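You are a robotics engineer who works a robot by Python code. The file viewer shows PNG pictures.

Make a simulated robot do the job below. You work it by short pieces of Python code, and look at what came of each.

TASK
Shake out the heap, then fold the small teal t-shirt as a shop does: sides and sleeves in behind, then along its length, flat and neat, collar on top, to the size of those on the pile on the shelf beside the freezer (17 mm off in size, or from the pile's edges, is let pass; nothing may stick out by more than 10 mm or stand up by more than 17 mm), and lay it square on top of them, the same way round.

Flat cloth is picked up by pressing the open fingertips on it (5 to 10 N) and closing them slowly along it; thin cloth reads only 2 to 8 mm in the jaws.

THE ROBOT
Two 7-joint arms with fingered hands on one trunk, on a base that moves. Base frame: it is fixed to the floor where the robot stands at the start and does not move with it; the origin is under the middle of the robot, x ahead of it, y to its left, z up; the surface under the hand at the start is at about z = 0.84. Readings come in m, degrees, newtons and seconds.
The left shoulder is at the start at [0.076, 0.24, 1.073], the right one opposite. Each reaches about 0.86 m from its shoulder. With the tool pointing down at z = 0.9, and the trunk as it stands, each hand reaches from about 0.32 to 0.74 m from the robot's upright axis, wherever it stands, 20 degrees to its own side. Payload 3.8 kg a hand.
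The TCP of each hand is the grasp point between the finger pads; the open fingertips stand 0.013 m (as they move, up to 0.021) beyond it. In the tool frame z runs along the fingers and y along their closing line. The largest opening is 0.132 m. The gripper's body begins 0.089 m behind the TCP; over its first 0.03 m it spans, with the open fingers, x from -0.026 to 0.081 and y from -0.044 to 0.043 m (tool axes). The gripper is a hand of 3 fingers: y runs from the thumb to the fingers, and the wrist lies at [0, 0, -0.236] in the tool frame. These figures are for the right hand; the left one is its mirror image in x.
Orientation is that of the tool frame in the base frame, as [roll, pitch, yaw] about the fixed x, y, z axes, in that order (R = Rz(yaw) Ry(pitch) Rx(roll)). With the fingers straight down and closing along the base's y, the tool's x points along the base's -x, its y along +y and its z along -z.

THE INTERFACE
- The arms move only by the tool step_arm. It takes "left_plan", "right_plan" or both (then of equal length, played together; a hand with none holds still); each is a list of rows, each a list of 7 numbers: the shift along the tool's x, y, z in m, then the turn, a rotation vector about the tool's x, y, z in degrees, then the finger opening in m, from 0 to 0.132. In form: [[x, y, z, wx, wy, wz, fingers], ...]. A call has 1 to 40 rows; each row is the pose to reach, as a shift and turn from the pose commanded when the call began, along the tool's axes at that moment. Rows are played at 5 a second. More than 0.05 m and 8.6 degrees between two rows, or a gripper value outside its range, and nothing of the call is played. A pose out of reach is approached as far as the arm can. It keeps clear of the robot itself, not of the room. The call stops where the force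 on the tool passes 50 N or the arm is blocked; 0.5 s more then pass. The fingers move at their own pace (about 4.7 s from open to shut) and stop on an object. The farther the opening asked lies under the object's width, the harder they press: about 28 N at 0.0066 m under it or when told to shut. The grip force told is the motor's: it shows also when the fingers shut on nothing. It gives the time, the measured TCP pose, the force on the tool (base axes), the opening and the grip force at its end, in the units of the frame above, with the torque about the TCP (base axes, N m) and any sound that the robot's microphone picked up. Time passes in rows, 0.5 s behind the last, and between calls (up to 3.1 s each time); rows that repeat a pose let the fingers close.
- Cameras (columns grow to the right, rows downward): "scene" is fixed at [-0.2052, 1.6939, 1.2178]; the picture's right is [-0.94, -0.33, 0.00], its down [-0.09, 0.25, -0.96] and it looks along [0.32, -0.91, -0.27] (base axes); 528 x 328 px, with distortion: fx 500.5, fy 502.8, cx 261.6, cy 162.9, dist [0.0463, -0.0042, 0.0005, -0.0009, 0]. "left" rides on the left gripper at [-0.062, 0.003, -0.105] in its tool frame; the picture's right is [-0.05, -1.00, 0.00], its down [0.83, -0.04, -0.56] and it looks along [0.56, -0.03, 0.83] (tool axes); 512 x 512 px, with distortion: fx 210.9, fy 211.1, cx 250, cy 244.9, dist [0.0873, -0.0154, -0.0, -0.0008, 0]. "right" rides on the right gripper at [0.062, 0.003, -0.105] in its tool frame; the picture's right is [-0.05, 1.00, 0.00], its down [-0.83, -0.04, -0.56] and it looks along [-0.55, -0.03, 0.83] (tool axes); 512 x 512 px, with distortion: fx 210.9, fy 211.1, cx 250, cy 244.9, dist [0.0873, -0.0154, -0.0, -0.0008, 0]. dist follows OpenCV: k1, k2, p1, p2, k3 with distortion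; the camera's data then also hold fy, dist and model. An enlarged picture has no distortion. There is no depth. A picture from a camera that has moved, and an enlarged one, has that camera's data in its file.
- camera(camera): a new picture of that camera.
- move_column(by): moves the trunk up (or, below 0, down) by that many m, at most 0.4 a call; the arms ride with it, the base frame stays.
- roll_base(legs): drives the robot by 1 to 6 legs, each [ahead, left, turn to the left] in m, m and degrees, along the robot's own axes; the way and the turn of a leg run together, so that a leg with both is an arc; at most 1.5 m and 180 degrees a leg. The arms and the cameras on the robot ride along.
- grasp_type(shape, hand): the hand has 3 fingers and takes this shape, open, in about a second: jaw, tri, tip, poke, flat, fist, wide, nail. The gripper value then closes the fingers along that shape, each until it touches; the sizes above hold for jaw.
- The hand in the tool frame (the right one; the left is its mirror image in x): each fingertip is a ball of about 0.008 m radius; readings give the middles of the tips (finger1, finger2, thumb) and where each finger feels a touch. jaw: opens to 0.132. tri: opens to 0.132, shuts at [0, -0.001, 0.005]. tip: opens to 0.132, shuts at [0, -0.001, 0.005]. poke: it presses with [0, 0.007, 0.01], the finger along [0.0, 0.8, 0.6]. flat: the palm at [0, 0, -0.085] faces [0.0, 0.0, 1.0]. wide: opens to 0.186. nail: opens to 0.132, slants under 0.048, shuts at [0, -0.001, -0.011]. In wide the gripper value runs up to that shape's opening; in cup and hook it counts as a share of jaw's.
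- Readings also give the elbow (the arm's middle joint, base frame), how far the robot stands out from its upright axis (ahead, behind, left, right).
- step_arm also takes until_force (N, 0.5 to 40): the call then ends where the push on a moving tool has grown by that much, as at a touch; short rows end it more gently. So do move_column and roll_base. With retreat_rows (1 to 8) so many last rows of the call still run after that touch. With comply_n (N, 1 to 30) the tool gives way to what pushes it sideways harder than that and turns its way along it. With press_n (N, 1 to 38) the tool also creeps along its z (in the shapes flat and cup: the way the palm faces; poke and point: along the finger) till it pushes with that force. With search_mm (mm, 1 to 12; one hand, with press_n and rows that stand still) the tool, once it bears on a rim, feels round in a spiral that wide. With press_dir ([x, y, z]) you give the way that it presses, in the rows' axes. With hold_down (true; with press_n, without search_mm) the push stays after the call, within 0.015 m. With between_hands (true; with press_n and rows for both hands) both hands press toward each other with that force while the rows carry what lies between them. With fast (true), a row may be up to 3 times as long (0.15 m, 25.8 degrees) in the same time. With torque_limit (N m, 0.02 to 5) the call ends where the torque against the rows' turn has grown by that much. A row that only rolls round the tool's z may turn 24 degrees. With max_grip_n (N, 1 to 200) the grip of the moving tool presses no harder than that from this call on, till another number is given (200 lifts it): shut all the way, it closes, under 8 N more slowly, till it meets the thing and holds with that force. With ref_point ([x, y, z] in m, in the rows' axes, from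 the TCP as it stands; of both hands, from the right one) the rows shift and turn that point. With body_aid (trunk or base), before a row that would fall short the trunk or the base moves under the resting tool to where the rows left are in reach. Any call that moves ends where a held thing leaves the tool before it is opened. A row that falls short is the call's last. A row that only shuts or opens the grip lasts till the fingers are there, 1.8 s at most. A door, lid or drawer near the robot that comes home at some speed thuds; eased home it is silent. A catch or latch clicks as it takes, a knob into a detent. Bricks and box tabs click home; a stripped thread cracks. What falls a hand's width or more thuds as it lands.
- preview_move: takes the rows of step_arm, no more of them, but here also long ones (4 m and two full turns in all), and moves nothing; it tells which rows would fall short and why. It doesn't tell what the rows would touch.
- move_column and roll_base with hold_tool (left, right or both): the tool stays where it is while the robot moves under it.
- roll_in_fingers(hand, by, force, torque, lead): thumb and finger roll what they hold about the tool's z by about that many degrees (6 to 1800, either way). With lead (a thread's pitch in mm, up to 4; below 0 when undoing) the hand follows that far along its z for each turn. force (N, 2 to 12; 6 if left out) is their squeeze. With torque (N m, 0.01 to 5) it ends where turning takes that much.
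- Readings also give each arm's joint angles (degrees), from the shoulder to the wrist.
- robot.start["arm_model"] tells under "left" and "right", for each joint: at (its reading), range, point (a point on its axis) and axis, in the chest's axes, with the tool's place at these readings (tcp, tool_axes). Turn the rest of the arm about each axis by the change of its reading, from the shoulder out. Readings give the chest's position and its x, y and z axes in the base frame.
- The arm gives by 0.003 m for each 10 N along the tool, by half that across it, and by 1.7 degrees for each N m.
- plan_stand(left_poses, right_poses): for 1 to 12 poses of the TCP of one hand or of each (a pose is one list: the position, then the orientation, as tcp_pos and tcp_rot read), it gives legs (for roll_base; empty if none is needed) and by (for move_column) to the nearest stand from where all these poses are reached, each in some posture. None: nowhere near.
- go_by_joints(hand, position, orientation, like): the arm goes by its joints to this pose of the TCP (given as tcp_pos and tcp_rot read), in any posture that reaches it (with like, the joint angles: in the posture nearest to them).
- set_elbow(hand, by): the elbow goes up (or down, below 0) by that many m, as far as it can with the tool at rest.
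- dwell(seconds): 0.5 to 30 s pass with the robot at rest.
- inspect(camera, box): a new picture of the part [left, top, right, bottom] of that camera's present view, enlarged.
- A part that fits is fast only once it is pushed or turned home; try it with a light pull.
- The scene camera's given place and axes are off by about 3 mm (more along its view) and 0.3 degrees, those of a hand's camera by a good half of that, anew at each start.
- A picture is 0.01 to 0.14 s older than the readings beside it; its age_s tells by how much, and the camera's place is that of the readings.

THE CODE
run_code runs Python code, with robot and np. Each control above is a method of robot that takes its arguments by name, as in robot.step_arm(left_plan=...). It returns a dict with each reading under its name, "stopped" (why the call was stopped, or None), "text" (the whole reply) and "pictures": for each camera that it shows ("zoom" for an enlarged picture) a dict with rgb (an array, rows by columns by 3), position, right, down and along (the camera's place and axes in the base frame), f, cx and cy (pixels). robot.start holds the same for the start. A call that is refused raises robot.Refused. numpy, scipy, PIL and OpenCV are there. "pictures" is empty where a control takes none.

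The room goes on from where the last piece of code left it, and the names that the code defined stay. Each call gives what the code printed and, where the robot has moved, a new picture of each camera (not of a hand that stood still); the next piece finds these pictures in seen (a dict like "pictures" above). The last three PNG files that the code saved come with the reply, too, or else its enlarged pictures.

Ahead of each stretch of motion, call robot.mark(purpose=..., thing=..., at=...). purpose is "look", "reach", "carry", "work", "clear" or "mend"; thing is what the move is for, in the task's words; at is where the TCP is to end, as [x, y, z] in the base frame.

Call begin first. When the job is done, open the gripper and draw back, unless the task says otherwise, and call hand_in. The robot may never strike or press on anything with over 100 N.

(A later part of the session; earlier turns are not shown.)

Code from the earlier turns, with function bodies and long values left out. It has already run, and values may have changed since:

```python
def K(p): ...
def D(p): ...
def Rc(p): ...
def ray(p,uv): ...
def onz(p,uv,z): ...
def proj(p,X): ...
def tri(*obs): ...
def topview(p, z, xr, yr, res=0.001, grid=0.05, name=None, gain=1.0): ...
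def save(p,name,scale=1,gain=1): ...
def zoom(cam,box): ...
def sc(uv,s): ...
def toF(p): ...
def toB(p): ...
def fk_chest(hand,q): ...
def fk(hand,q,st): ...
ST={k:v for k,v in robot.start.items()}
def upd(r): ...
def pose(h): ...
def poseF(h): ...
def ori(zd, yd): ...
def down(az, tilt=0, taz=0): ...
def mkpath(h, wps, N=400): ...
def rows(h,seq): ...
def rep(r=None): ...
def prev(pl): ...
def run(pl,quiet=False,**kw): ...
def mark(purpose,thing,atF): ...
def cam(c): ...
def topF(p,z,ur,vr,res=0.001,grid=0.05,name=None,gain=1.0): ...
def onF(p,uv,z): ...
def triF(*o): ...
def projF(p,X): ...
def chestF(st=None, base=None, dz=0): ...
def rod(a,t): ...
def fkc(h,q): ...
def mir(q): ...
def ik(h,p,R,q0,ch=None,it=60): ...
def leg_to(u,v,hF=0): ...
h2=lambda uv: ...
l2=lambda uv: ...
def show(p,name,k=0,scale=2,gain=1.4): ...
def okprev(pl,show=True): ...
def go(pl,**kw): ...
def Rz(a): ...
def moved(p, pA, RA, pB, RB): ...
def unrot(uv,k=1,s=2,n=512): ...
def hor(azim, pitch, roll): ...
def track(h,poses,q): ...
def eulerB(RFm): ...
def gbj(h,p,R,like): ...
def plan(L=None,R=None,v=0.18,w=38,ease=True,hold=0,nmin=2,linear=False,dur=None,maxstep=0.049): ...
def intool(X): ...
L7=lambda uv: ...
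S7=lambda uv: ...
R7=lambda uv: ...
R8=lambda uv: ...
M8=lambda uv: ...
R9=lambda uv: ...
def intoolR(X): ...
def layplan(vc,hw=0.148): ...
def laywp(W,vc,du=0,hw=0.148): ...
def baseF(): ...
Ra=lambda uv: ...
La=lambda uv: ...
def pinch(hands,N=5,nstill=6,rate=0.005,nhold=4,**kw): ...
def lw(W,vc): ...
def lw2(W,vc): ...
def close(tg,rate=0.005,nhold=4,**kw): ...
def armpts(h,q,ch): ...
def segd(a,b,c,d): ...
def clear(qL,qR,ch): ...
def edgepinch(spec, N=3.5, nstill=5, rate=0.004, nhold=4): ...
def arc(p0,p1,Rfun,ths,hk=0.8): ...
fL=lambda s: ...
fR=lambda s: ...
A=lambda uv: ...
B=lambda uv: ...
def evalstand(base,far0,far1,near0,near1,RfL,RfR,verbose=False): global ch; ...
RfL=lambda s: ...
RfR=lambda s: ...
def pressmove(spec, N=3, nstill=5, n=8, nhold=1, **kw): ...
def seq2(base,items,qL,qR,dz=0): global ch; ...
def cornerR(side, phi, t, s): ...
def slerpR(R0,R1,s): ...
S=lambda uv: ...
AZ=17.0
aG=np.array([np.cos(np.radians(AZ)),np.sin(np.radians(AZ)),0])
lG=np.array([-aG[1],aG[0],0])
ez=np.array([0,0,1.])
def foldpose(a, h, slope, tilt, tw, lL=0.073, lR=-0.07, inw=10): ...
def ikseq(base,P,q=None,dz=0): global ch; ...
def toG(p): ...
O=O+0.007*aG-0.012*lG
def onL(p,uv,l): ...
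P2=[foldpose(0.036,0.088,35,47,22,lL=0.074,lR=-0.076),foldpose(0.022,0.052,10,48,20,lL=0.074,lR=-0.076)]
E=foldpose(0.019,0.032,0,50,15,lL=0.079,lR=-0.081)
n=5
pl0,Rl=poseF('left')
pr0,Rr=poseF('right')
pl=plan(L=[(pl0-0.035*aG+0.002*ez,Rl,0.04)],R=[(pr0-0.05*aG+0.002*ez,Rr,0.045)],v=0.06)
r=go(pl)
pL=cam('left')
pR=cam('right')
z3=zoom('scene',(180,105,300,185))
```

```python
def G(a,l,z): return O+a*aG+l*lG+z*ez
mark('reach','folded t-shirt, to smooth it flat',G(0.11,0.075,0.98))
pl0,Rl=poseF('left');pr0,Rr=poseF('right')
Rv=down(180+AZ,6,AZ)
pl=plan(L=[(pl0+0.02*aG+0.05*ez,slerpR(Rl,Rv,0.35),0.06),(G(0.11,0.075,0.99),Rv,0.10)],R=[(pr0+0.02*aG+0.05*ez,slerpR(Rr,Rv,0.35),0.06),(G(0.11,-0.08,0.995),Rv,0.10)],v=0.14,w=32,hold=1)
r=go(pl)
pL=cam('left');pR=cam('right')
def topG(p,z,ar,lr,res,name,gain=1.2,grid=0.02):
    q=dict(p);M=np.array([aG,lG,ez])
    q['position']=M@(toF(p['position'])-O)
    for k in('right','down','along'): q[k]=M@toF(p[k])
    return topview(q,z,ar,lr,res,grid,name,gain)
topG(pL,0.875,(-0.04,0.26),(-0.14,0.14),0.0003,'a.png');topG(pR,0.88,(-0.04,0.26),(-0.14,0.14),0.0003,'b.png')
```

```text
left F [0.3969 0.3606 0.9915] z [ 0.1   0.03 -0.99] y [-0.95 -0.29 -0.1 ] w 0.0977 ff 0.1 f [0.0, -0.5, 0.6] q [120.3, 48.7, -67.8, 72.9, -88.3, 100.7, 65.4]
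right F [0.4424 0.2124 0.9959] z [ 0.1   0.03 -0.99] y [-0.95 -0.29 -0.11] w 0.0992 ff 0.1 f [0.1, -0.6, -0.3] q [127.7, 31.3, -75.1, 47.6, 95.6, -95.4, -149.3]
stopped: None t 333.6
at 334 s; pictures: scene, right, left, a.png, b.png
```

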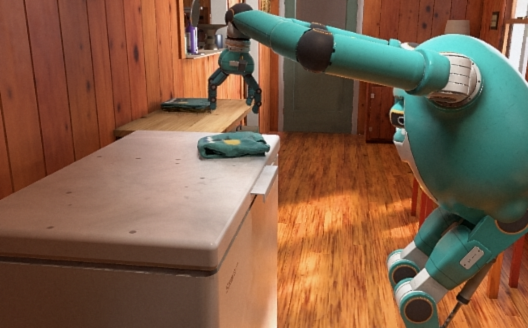

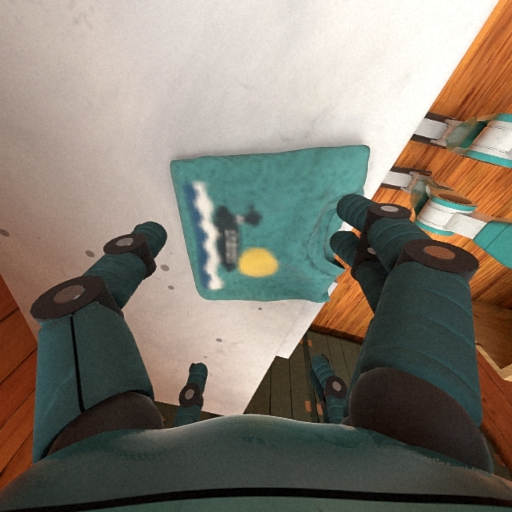

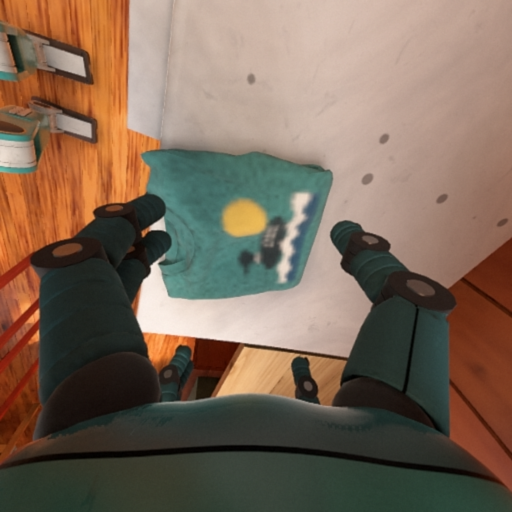

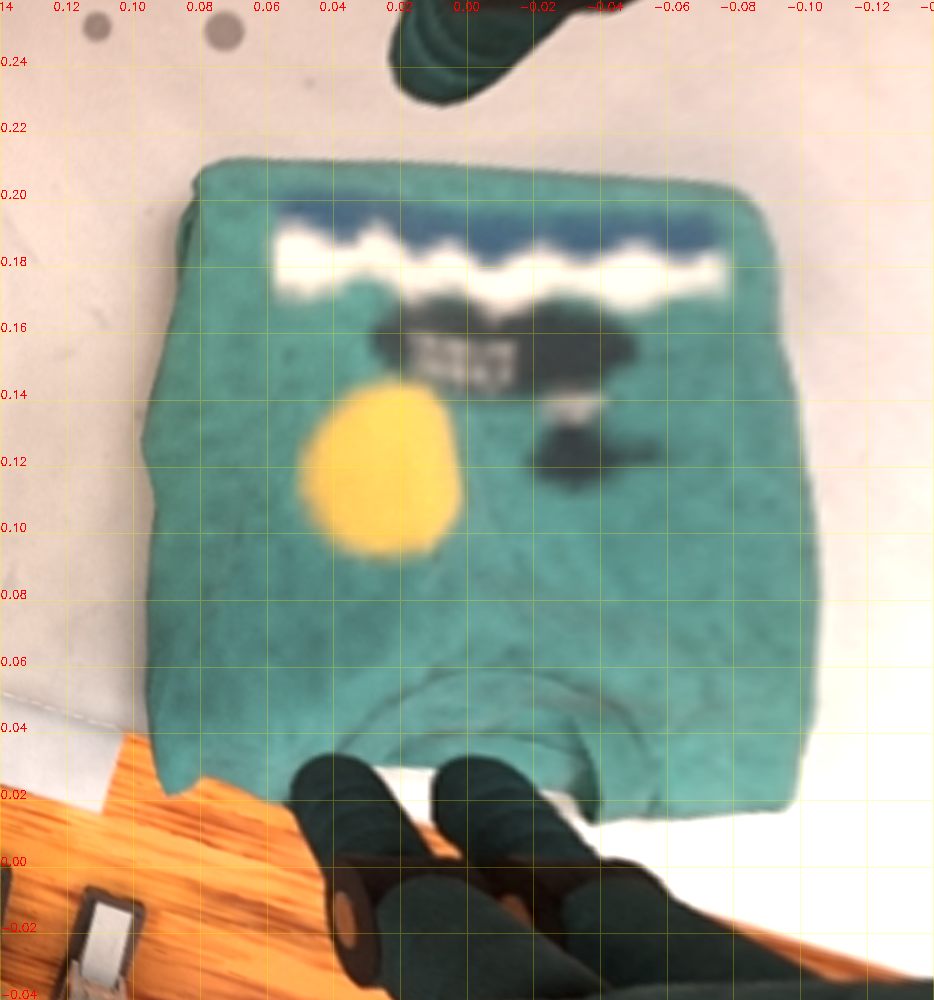

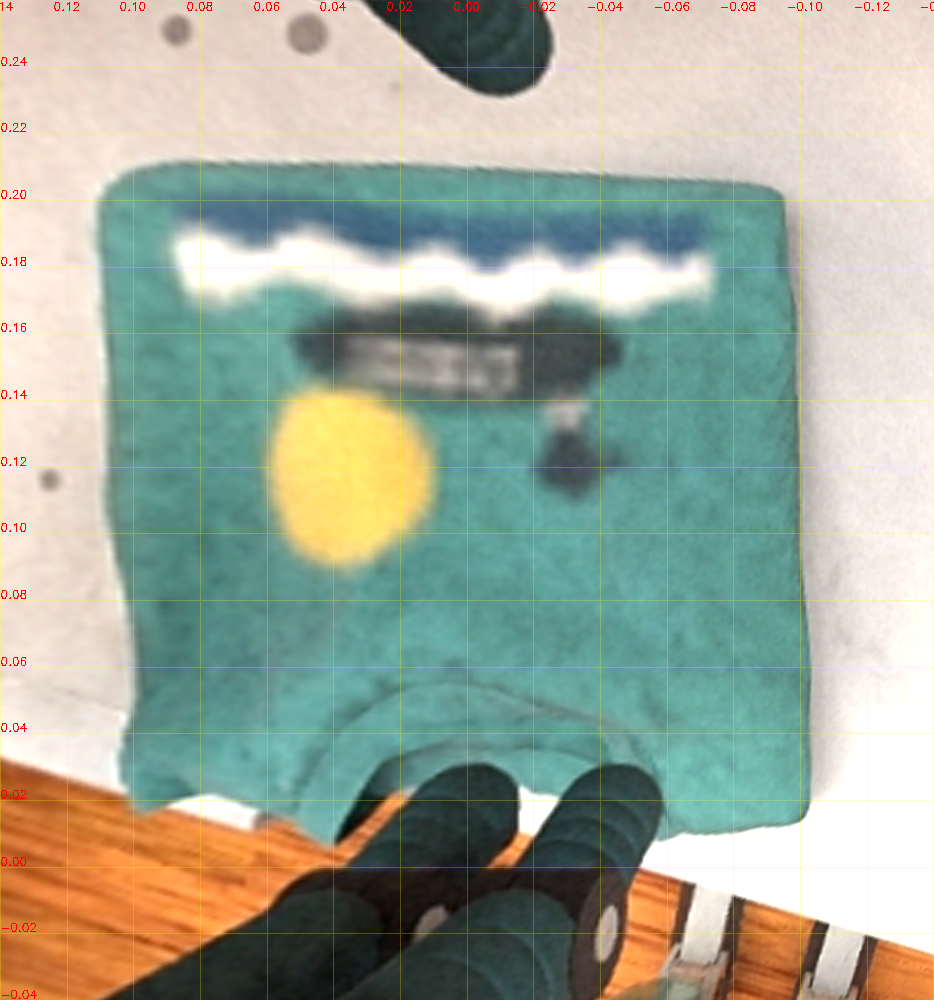

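```python
z3=zoom('scene',(192,118,280,173));show(z3,'c.png',0,2,1.25)
z1=zoom('left',(125,125,345,345));show(z1,'a.png',1,2,1.5)
z2=zoom('right',(160,115,380,335));show(z2,'b.png',3,2,1.5)
```

```text
at 334 s; pictures: c.png, a.png, b.png
```

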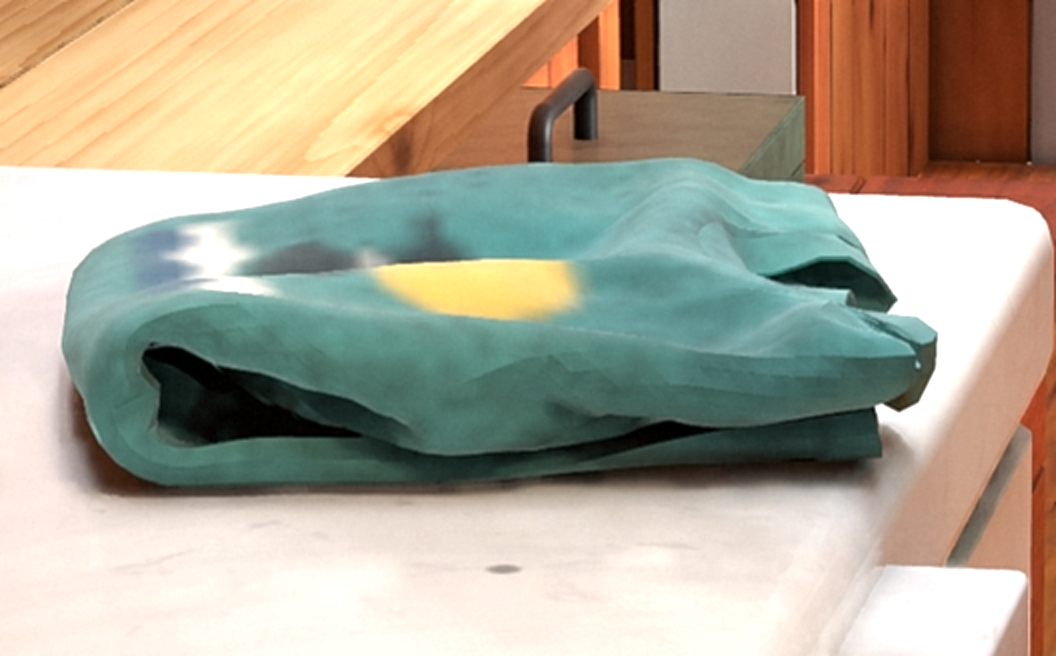

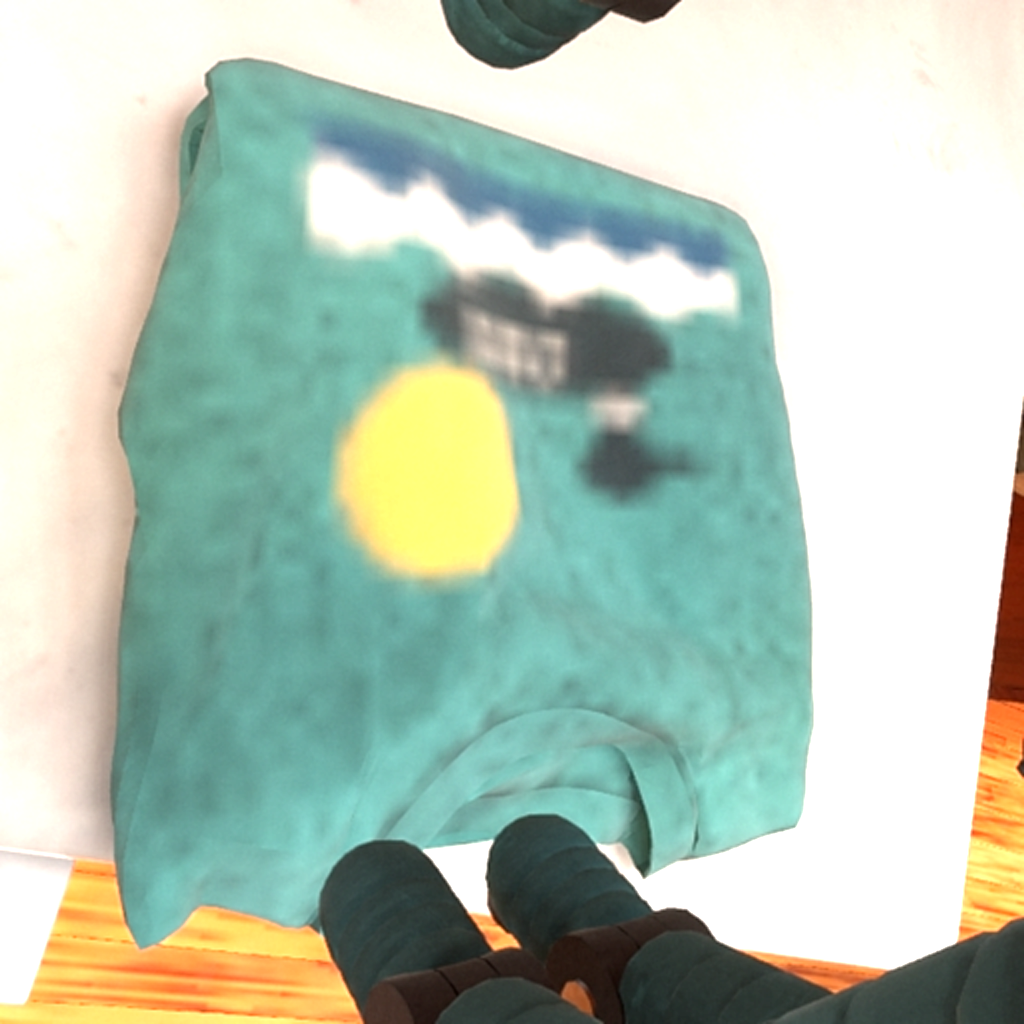

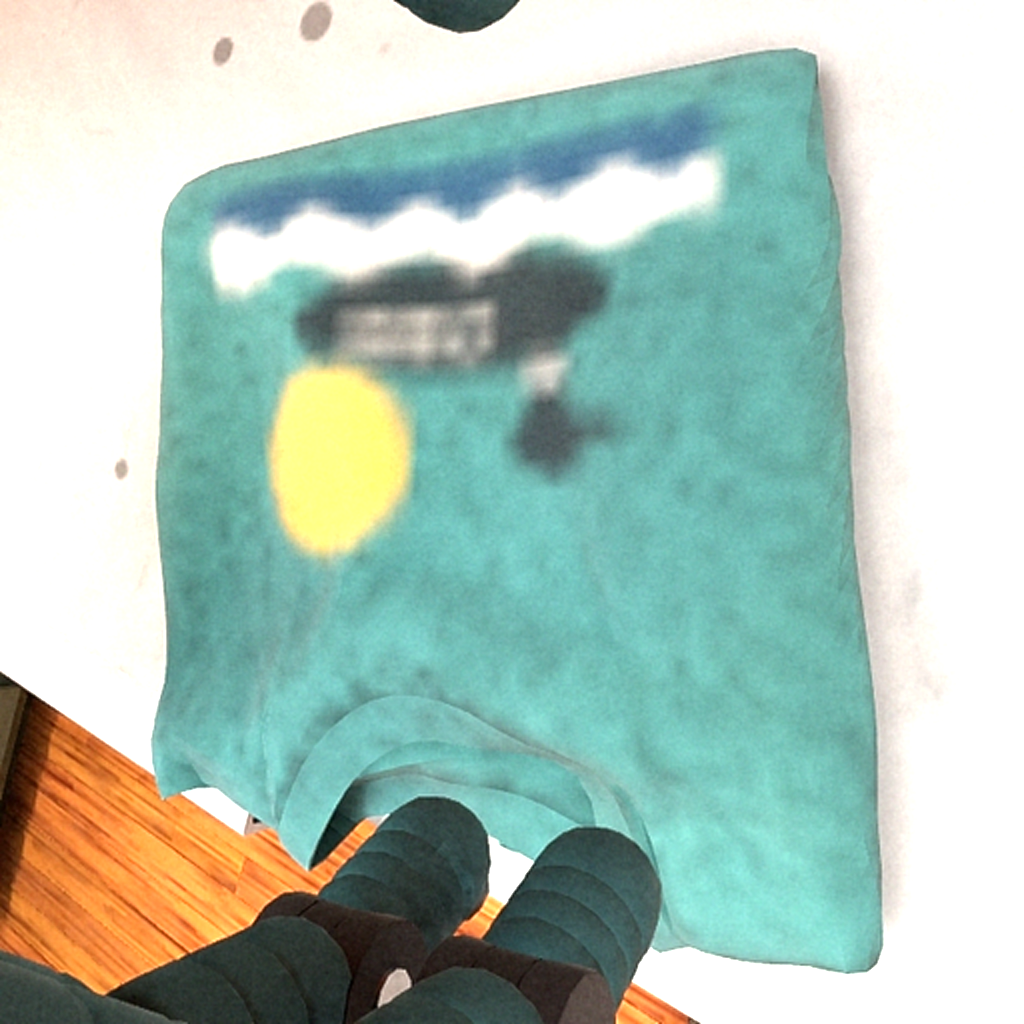

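```python
def T3(l,r,s=None):
    o=[(z1,unrot(l,1)),(z2,unrot(r,3))]+([(z3,S(s))] if s else [])
    X,e=triF(*o);return toG(X),X.round(4),e
print('Lcorner',T3((143,946),(163,797)),T3((143,946),(163,797),(920,365)))
print('Rcorner',T3((797,826),(872,968)),T3((797,826),(872,968),(803,183)))
print('Rneck',T3((647,876),(665,950)))
X,e=triF((z1,unrot((647,876),1)),(z3,S((893,308))));print(toG(X),e)
X,e=triF((z2,unrot((314,868),3)),(z3,S((900,410))));print('Lneck',toG(X),e)
print('collar bottom',T3((555,708),(410,696)))
print('sun',T3((428,578),(325,556)),T3((435,362),(328,364)))
print('blob',T3((620,465),(548,438)))
print('wave',T3((312,205),(212,262)),T3((737,290),(720,180)))
```

```text
Lcorner (array([0.0215, 0.0912, 0.8854]), array([0.3081, 0.3501, 0.8854]), [0.0037, 0.0037]) (array([0.0183, 0.0929, 0.881 ]), array([0.3046, 0.3507, 0.881 ]), [0.0059, 0.0033, 0.004])
Rcorner (array([ 0.0138, -0.0995,  0.8726]), array([0.3565, 0.1654, 0.8726]), [0.002, 0.002]) (array([ 0.016 , -0.0985,  0.8791]), array([0.3583, 0.167 , 0.8791]), [0.0047, 0.0029, 0.0034])
Rneck (array([ 0.0033, -0.052 ,  0.8593]), array([0.3325, 0.2078, 0.8593]), [0.0032, 0.0032])
[ 0.0026 -0.0528  0.8577] [0.0032, 0.0032]
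Lneck [0.0064 0.0516 0.861 ] [0.0071, 0.0071]
collar bottom (array([0.0593, 0.0006, 0.8911]), array([0.3707, 0.2745, 0.8911]), [0.0026, 0.0026])
sun (array([0.0915, 0.0325, 0.8868]), array([0.3922, 0.3144, 0.8868]), [0.0018, 0.0018]) (array([0.1425, 0.0319, 0.889 ]), array([0.4412, 0.3288, 0.889 ]), [0.0006, 0.0006])
blob (array([ 0.1213, -0.0297,  0.8783]), array([0.4389, 0.2636, 0.8783]), [0.0012, 0.0012])
wave (array([0.1717, 0.066 , 0.9005]), array([0.4591, 0.3699, 0.9005]), [0.0008, 0.0008]) (array([ 0.177 , -0.0738,  0.8806]), array([0.5051, 0.2378, 0.8806]), [0.0003, 0.0003])
at 334 s; pictures: none, as the robot has not moved
```

```python
def dirG(az): return aG*np.cos(np.radians(az))+lG*np.sin(np.radians(az))
RLs=down(AZ+115,42,AZ-65);RRs=down(AZ-115,42,AZ+65);nL=dirG(-65);nR=dirG(65)
fL=G(0.046,0.068,0.887);fR=G(0.043,-0.076,0.8915)   # closed TCP
sL=fL-0.022*nL-0.001*ez;sR=fR-0.022*nR-0.001*ez
RLp=down(AZ+170,32,AZ-55);RRp=down(AZ-170,32,AZ+55)
RLe=down(AZ+205,20,AZ-35);RRe=down(AZ-205,24,AZ+35)
q=ikseq(tuple(baseF()),[((sL+0.05*ez,RLs),(sR+0.05*ez,RRs)),((sL,RLs),(sR,RRs)),((G(0.12,0.07,0.98),slerpR(RLs,RLp,.5)),(G(0.12,-0.074,0.98),slerpR(RRs,RRp,.5))),((G(0.20,0.07,1.03),RLp),(G(0.20,-0.074,1.035),RRp))])
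q=ikseq((-0.015,0.26,2),[((G(0.20,0.07,1.03),RLp),(G(0.20,-0.074,1.035),RRp)),((G(0.37,0.07,0.90),RLe),(G(0.37,-0.074,0.905),RRe))],q)
mark('mend','shoulders of the folded t-shirt, to redo the length fold',fL)
pl=plan(L=[(sL-0.012*nL+0.045*ez,RLs,0.055),(sL,RLs,0.05)],R=[(sR-0.012*nR+0.045*ez,RRs,0.055),(sR,RRs,0.05)],v=0.12,w=38,hold=1)
okprev(pl)
```

```text
[0.324 0.351 0.936] [ 94.  80. -59. 121. -96.  50.  17.] 0.0 0.0 [0.374 0.175 0.94 ] [ 144.   66. -127.  116.   90.  -10. -171.] 0.046 14.7 cl 0.157
[0.324 0.351 0.886] [  88.   78.  -61.  121. -104.   46.   18.] 0.0 0.0 [0.374 0.175 0.89 ] [ 136.   62. -125.   94.  -16.   30.  -71.] 0.0 0.0 cl 0.184
[0.408 0.359 0.98 ] [105.  70. -62. 100. -91.  62.  34.] 0.0 0.0 [0.451 0.221 0.98 ] [ 132.   52. -104.   71.  -39.   50.  -21.] 0.0 0.0 cl 0.144
[0.485 0.382 1.03 ] [118.  59. -68.  71. -83.  72.  44.] 0.0 0.0 [0.527 0.244 1.035] [ 131.   23. -103.   11.  -35.   80.   -8.] 0.006 0.9 cl 0.144
[0.485 0.382 1.03 ] [118.  78. -65. 121. -86.  71.  80.] 0.0 0.0 [0.527 0.244 1.035] [138.  66. -94.  99. -58.  56.  33.] 0.0 0.0 cl 0.144
[0.648 0.432 0.9  ] [113.  57. -79.  80. -92.  71.  89.] 0.0 0.0 [0.69  0.294 0.905] [122.  33. -90.  50. -71.  62.  51.] 0.0 0.0 cl 0.144
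15 rows: ['right hand would fall short: row 8, 9, 10, 11, 12, 13, 14, 15 (row 8: joint 7 at its end (1 is at the shoulder); short by 0.01 m and 8.0 degrees; another posture of the arm reaches the last pose; with body_aid the robot looks for a place from which the rows are in reach)']
at 334 s; pictures: scene
```

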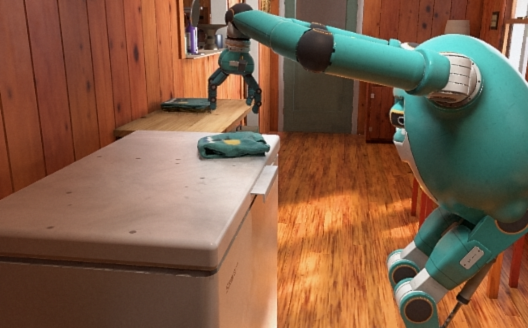

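```python
for yw,tl in[(55,45),(48,45),(40,45),(48,52),(55,55)]:
    RRs=down(AZ+180+yw,tl,AZ+yw);nR=dirG(yw);sR=fR-0.022*nR-0.001*ez
    print(yw,tl)
    ch=chestF();q=np.array(ST['right_joint angles']);pr0,Rr=poseF('right')
    for s in(0.25,0.5,0.75,1): q,e,er,el=ik('right',pr0+(sR-pr0)*s,slerpR(Rr,RRs,s),q,ch)
    print(q.round(0),round(e,4),el.round(2))
    pl=plan(R=[(sR-0.012*nR+0.045*ez,RRs,0.055),(sR,RRs,0.05)],v=0.12,w=38,hold=1);okprev(pl)
```

```text
55 45
[ 134.   67. -121.  113.   90.  -11. -171.] 0.0211 [ 0.15 -0.18  1.21]
14 rows: ['right hand would fall short: row 8, 9, 10, 11, 12, 13, 14 (row 8: joint 7 at its end (1 is at the shoulder); short by 0.003 m and 2.0 degrees; another posture of the arm reaches the last pose; with body_aid the robot looks for a place from which the rows are in reach)']
48 45
[ 123.   70. -104.  111.   90.  -22. -171.] 0.0076 [ 0.14 -0.21  1.17]
13 rows: ['right hand would fall short: row 9, 10, 11, 12, 13 (row 9: joint 7 at its end (1 is at the shoulder); short by 0.011 m and 7.0 degrees; another posture of the arm reaches the last pose; with body_aid the robot looks for a place from which the rows are in reach)']
40 45
[ 112.   71.  -89.  113.   78.  -31. -158.] 0.0 [ 0.14 -0.22  1.13]
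13 rows: ['every row is in reach']
48 52
[ 129.   70. -117.  112.   90.   -6. -171.] 0.0056 [ 0.14 -0.2   1.19]
14 rows: ['right hand would fall short: row 10, 11, 12, 13, 14 (row 10: joint 7 at its end (1 is at the shoulder); short by 0.012 m and 7.0 degrees; another posture of the arm reaches the last pose; with body_aid the robot looks for a place from which the rows are in reach)']
55 55
[ 132.   68. -125.  104.   15.   14. -100.] 0.0 [ 0.14 -0.19  1.2 ]
15 rows: ['right hand would fall short: row 9, 10, 11, 12, 13, 14, 15 (row 9: joint 7 at its end (1 is at the shoulder); short by 0.006 m and 5.0 degrees; another posture of the arm reaches the last pose; with body_aid the robot looks for a place from which the rows are in reach)']
at 334 s; pictures: scene
```

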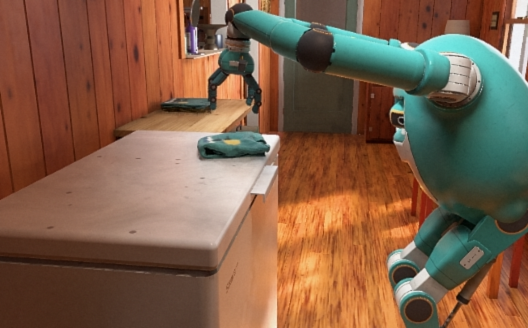

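```python
RRs=down(AZ+220,45,AZ+40);RLs=down(AZ+120,42,AZ-60)
def byfinger(f,R,g): return (np.array(f)-R[:,1]*(g/2+0.0085)-0.005*R[:,2],R,g)
zl,zr=-0.004,0.0015
eLp=[byfinger(G(0.040,0.110,0.865+zl),RLs,0.05),byfinger(G(0.040,0.094,0.865+zl),RLs,0.05),byfinger(G(0.042,0.083,0.875+zl),RLs,0.036),byfinger(G(0.045,0.071,0.880+zl),RLs,0.012)]
eRp=[byfinger(G(0.036,-0.121,0.865+zr),RRs,0.05),byfinger(G(0.036,-0.104,0.865+zr),RRs,0.05),byfinger(G(0.040,-0.092,0.875+zr),RRs,0.036),byfinger(G(0.047,-0.077,0.880+zr),RRs,0.012)]
pl=plan(L=[(eLp[0][0]+0.012*lG+0.045*ez,RLs,0.055),eLp[0]],R=[(eRp[0][0]-0.012*lG+0.045*ez,RRs,0.055),eRp[0]],v=[0.13,0.06],w=38,hold=1)
r=go(pl)
pL=cam('left');pR=cam('right')
z1=zoom('left',(110,90,410,390));show(z1,'a.png',3,2,1.4)
z2=zoom('right',(100,90,400,390));show(z2,'b.png',1,2,1.4)
z3=zoom('scene',(200,105,300,180));show(z3,'c.png',0,2,1.3)
```

```text
left F [0.3375 0.359  0.8864] z [ 0.49 -0.46 -0.74] y [-0.54  0.51 -0.67] w 0.0511 ff 0.0 f [-0.9, -0.1, 1.0] q [87.7, 77.3, -61.4, 120.2, -108.1, 47.2, 24.2]
right F [0.3949 0.1685 0.8933] z [ 0.38  0.59 -0.71] y [-0.39 -0.59 -0.71] w 0.0511 ff 0.1 f [-0.3, -0.7, 0.8] q [105.6, 69.8, -81.7, 106.2, 85.5, -34.5, -169.8]
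stopped: None t 337.1
at 337 s; pictures: scene, right, left, a.png, b.png, c.png
```

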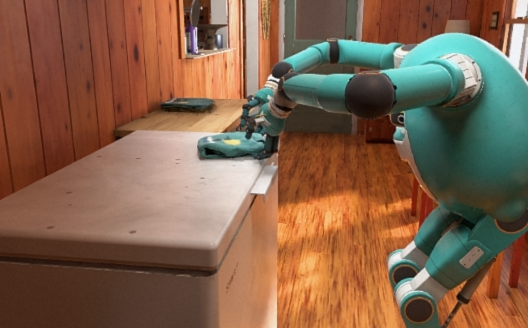

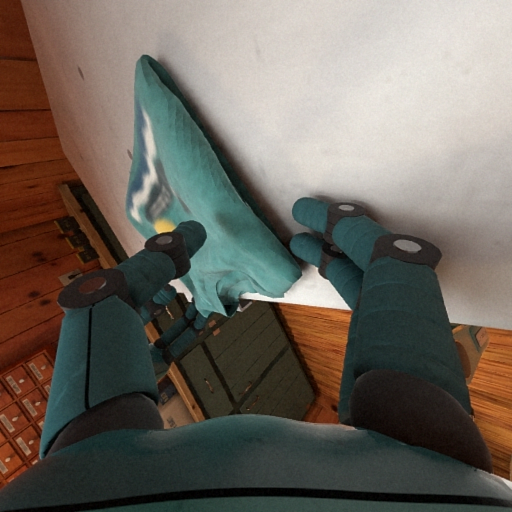

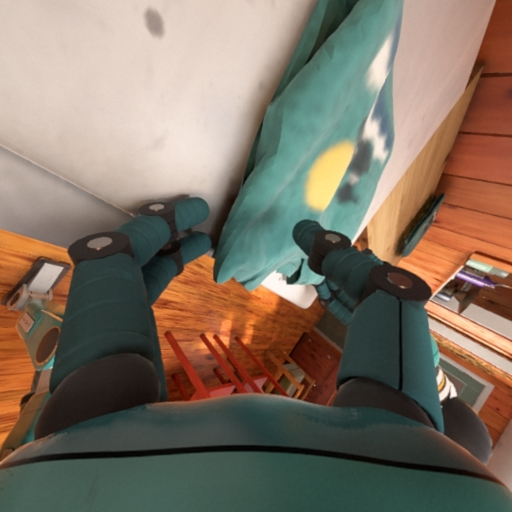

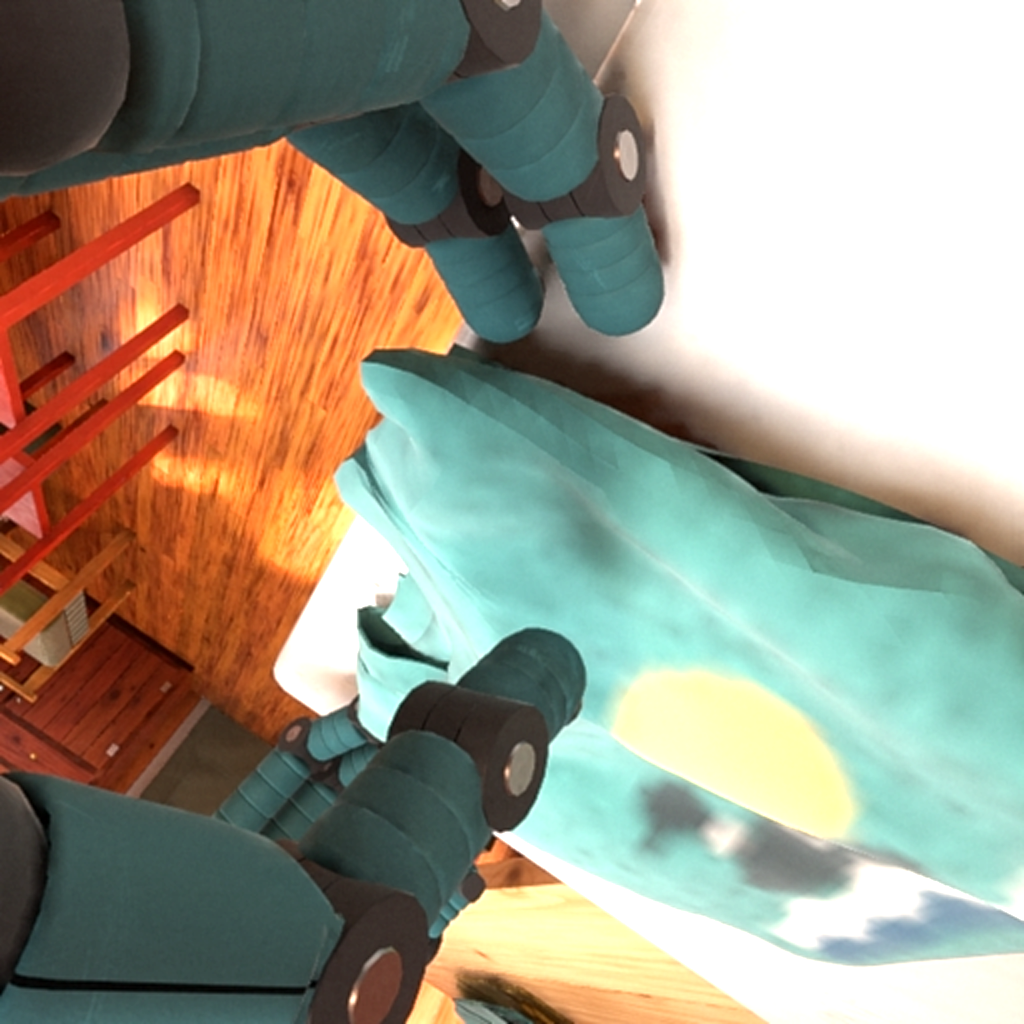

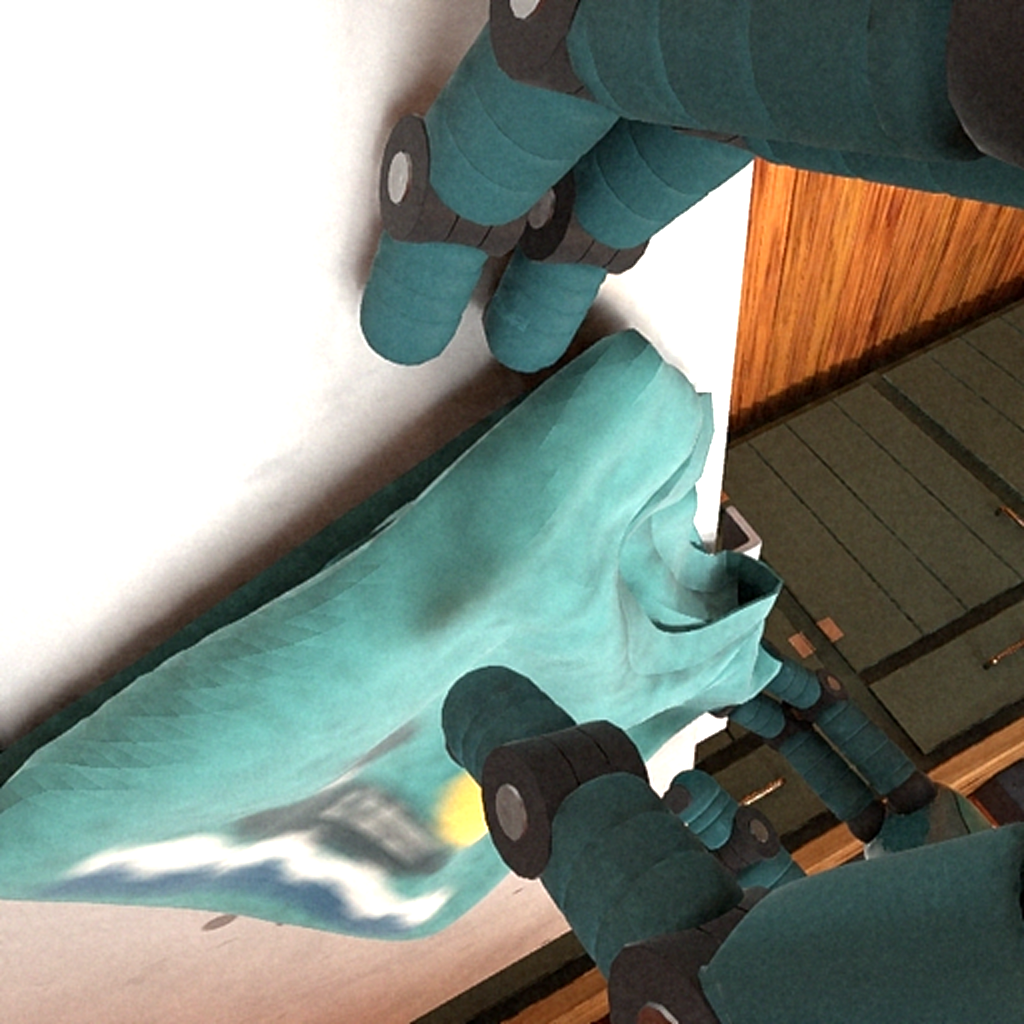

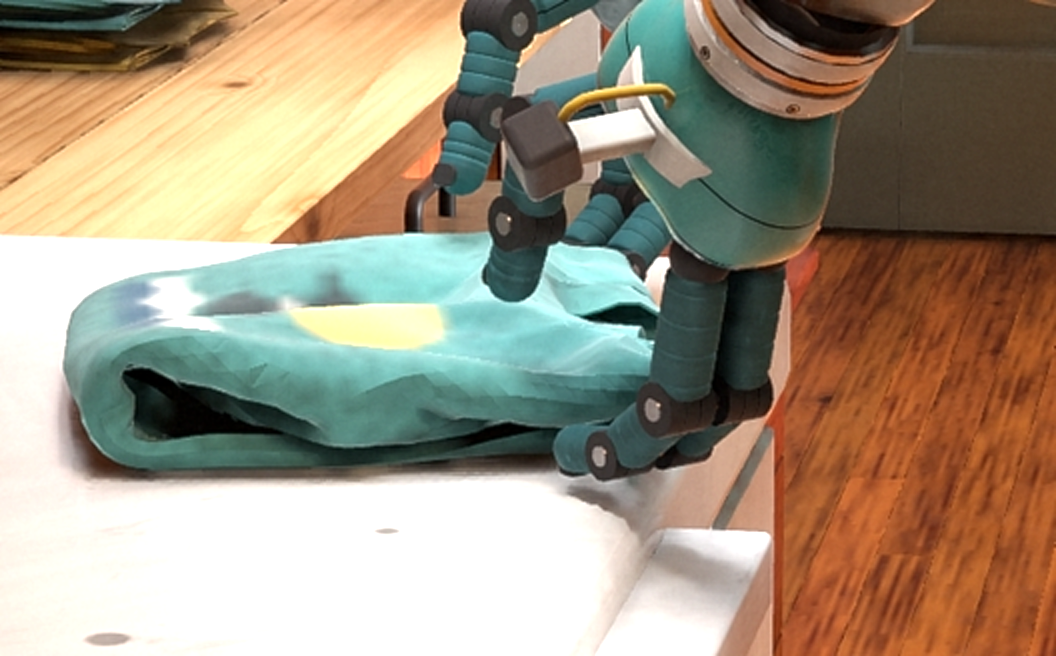

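```python
eLp[1]=byfinger(G(0.040,0.094,0.863+zl),RLs,0.05)
pl=plan(L=eLp[1:],R=eRp[1:],v=0.03,dur=[0.6,0.7,1.0],ease=False)
r=go(pl)
r=close({'left':(eLp[-1][0],RLs),'right':(eRp[-1][0],RRs)},rate=0.005,nhold=3)
pL=cam('left');pR=cam('right')
z1=zoom('left',(110,90,410,390));show(z1,'a.png',3,2,1.4)
z2=zoom('right',(100,90,400,390));show(z2,'b.png',1,2,1.4)
z3=zoom('scene',(200,105,300,180));show(z3,'c.png',0,2,1.3)
```

```text
left F [0.3416 0.3321 0.8892] z [ 0.49 -0.46 -0.74] y [-0.54  0.51 -0.67] w 0.0126 ff 18.3 f [-1.2, -0.1, 1.4] q [89.4, 72.6, -61.3, 119.4, -111.1, 50.4, 28.0]
right F [0.3859 0.2031 0.8954] z [ 0.39  0.59 -0.7 ] y [-0.38 -0.59 -0.71] w 0.0133 ff 17.7 f [0.2, -0.6, 0.2] q [106.7, 65.6, -81.4, 107.5, 77.9, -36.1, -160.5]
stopped: None t 340.0
left F [0.3419 0.3333 0.8894] z [ 0.5  -0.45 -0.74] y [-0.54  0.51 -0.67] w 0.0056 ff 27.8 f [-1.1, -0.4, 1.3] q [89.1, 72.7, -61.2, 119.9, -112.3, 50.4, 29.1]
right F [0.3846 0.2016 0.8952] z [ 0.38  0.59 -0.71] y [-0.39 -0.59 -0.71] w 0.0067 ff 27.8 f [0.0, -0.8, 0.1] q [106.7, 65.8, -81.4, 107.4, 79.0, -36.3, -161.1]
stopped: None t 341.7
at 342 s; pictures: scene, right, left, a.png, b.png, c.png
```

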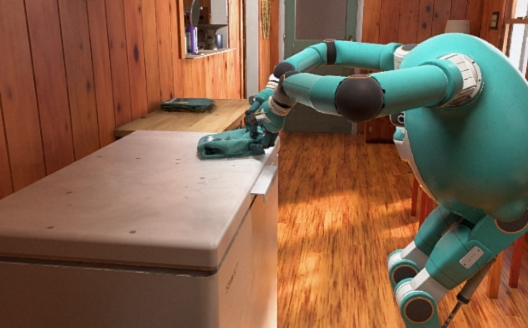

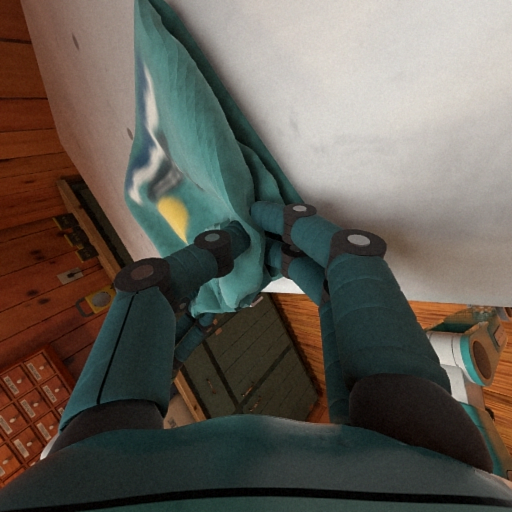

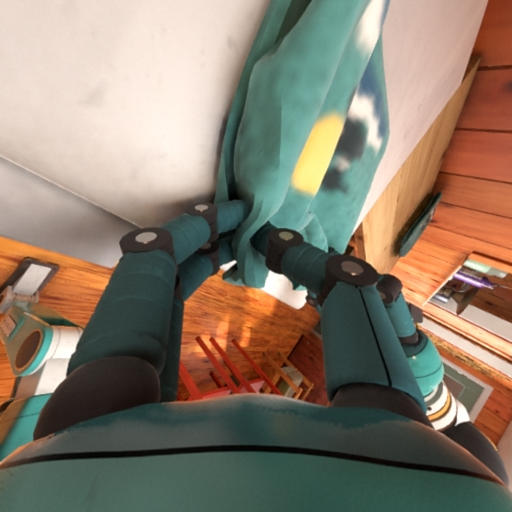

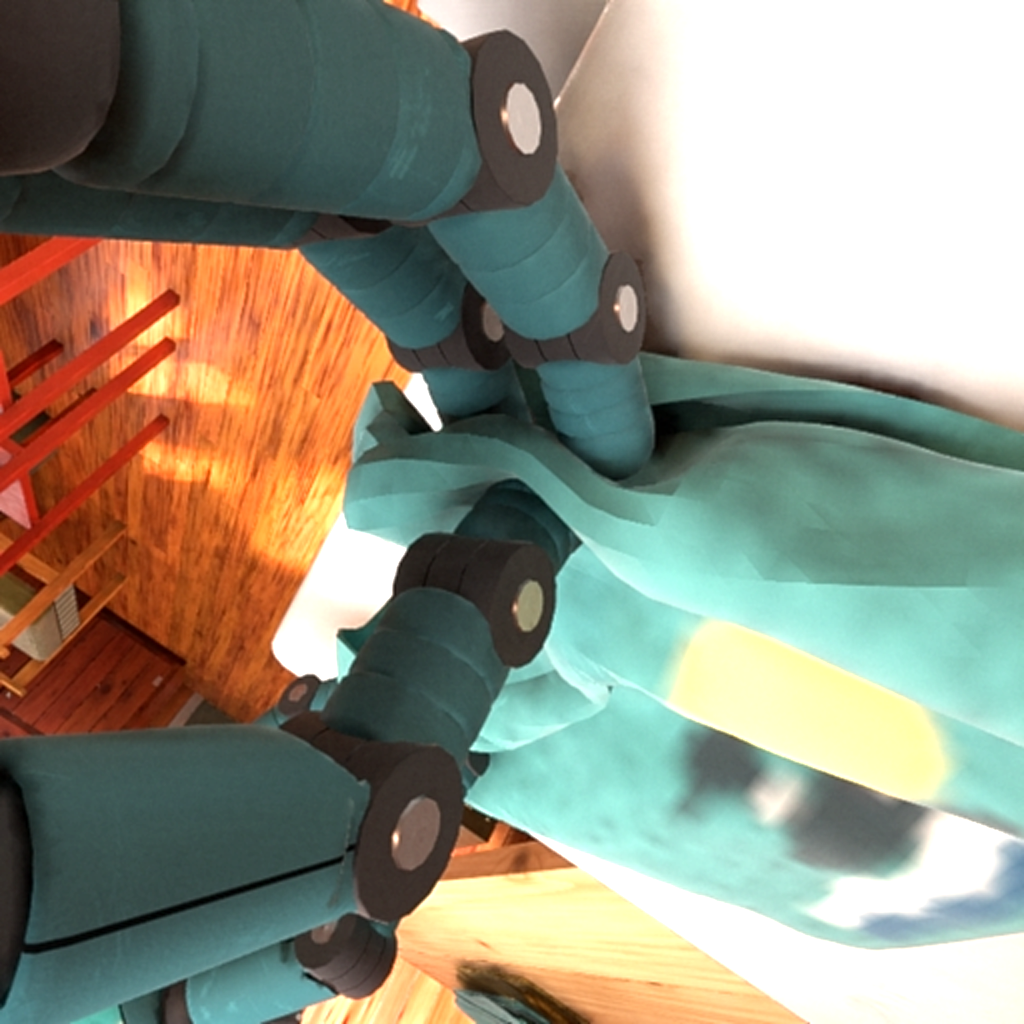

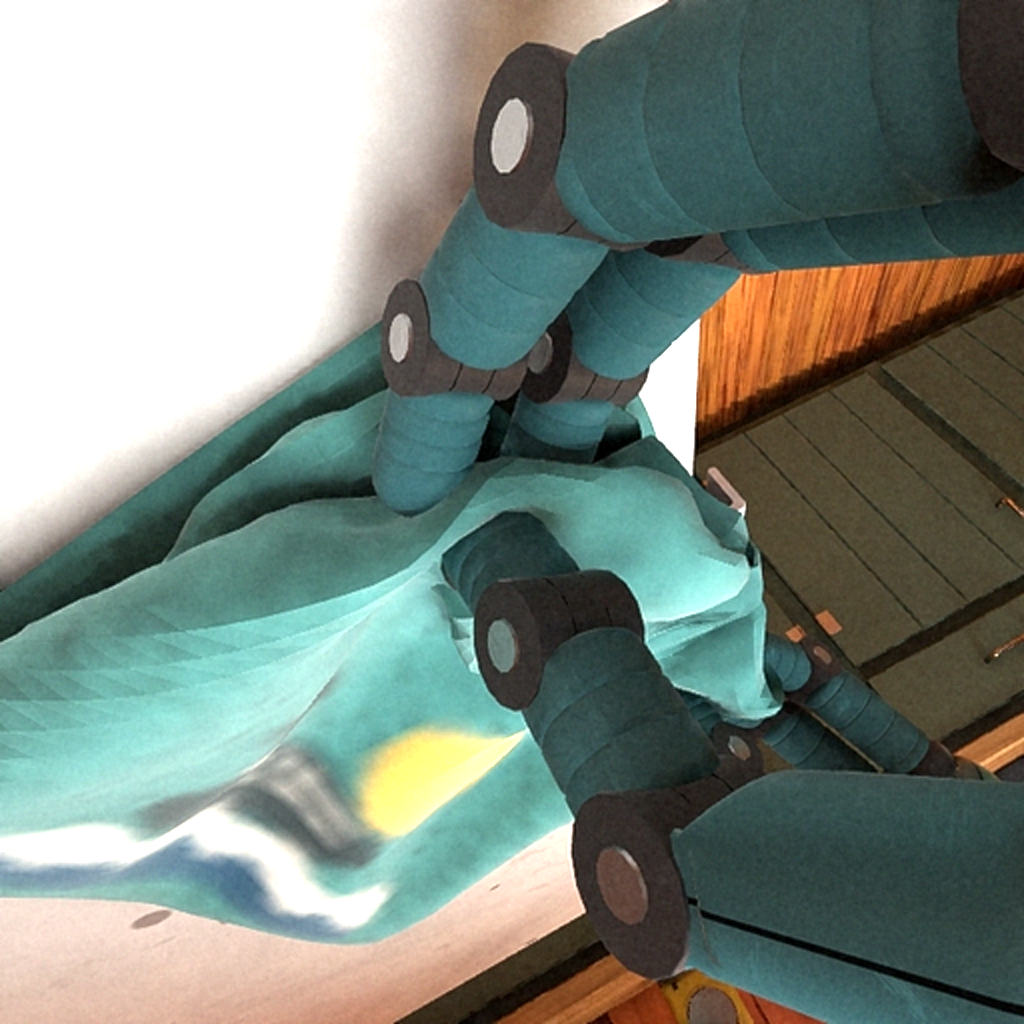

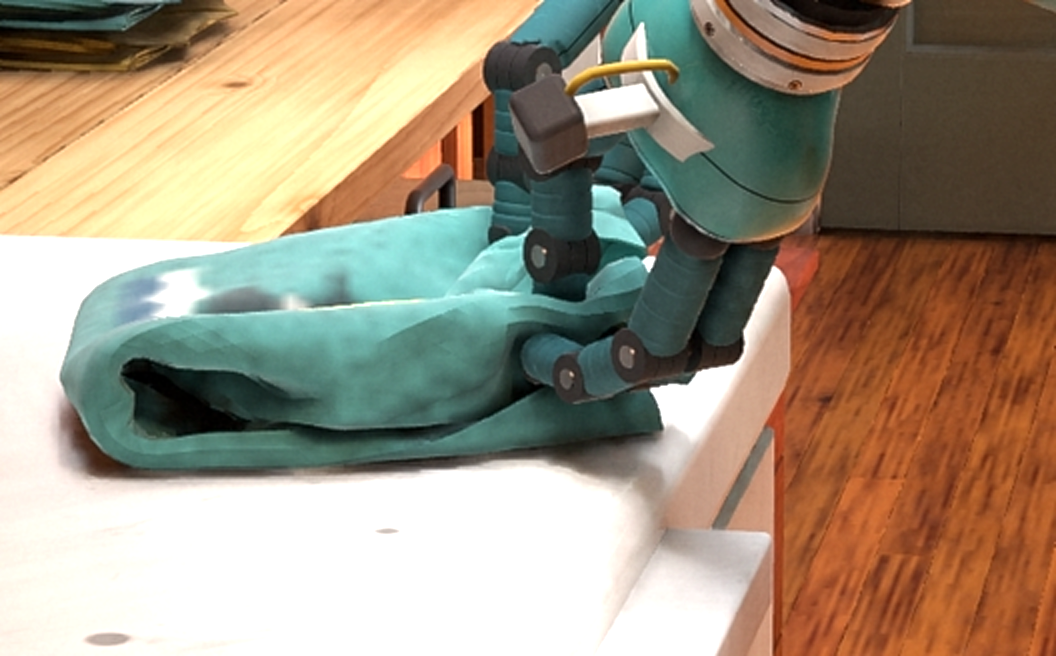

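```python
pl0,Rl=poseF('left');pr0,Rr=poseF('right');print(toG(pl0),toG(pr0))
RLp=down(AZ+165,38,AZ-50);RRp=down(AZ-172,38,AZ+32)
wp=[(0.07,0.085,0.25,0.5),(0.115,0.135,0.55,0.9),(0.17,0.168,0.85,1),(0.205,0.175,1,1)]
Lw=[(G(a,0.065+0.012*k,0.854+h),slerpR(Rl,RLp,s),0) for a,h,s,k in wp]
Rw=[(G(a,-0.073-0.010*k,0.8595+h),slerpR(Rr,RRp,s),0) for a,h,s,k in wp]
mark('mend','open the length fold of the t-shirt',G(0.39,0.075,0.89))
pl=plan(L=Lw,R=Rw,v=0.085,w=25,hold=1)
r=go(pl)
pL=cam('left');pR=cam('right')
z3=zoom('scene',(160,70,300,180));show(z3,'c.png',0,2,1.6)
show(pL,'a.png',0);show(pR,'b.png',0)
```

```text
[0.0489 0.0653 0.8894] [ 0.0513 -0.0732  0.8952]
left F [0.488  0.3892 1.0288] z [ 0.51 -0.34 -0.79] y [-0.86 -0.13 -0.5 ] w 0.0052 ff 27.8 f [-0.7, -0.5, 1.0] q [108.9, 60.8, -56.5, 78.1, -92.7, 70.0, 41.8]
right F [0.5339 0.2374 1.0348] z [ 0.41  0.46 -0.78] y [-0.78 -0.27 -0.57] w 0.0067 ff 27.8 f [-0.3, -0.7, 0.2] q [124.1, 40.9, -75.6, 52.9, 102.2, -61.7, -162.4]
stopped: None t 345.3
at 346 s; pictures: scene, right, left, c.png, a.png, b.png
```

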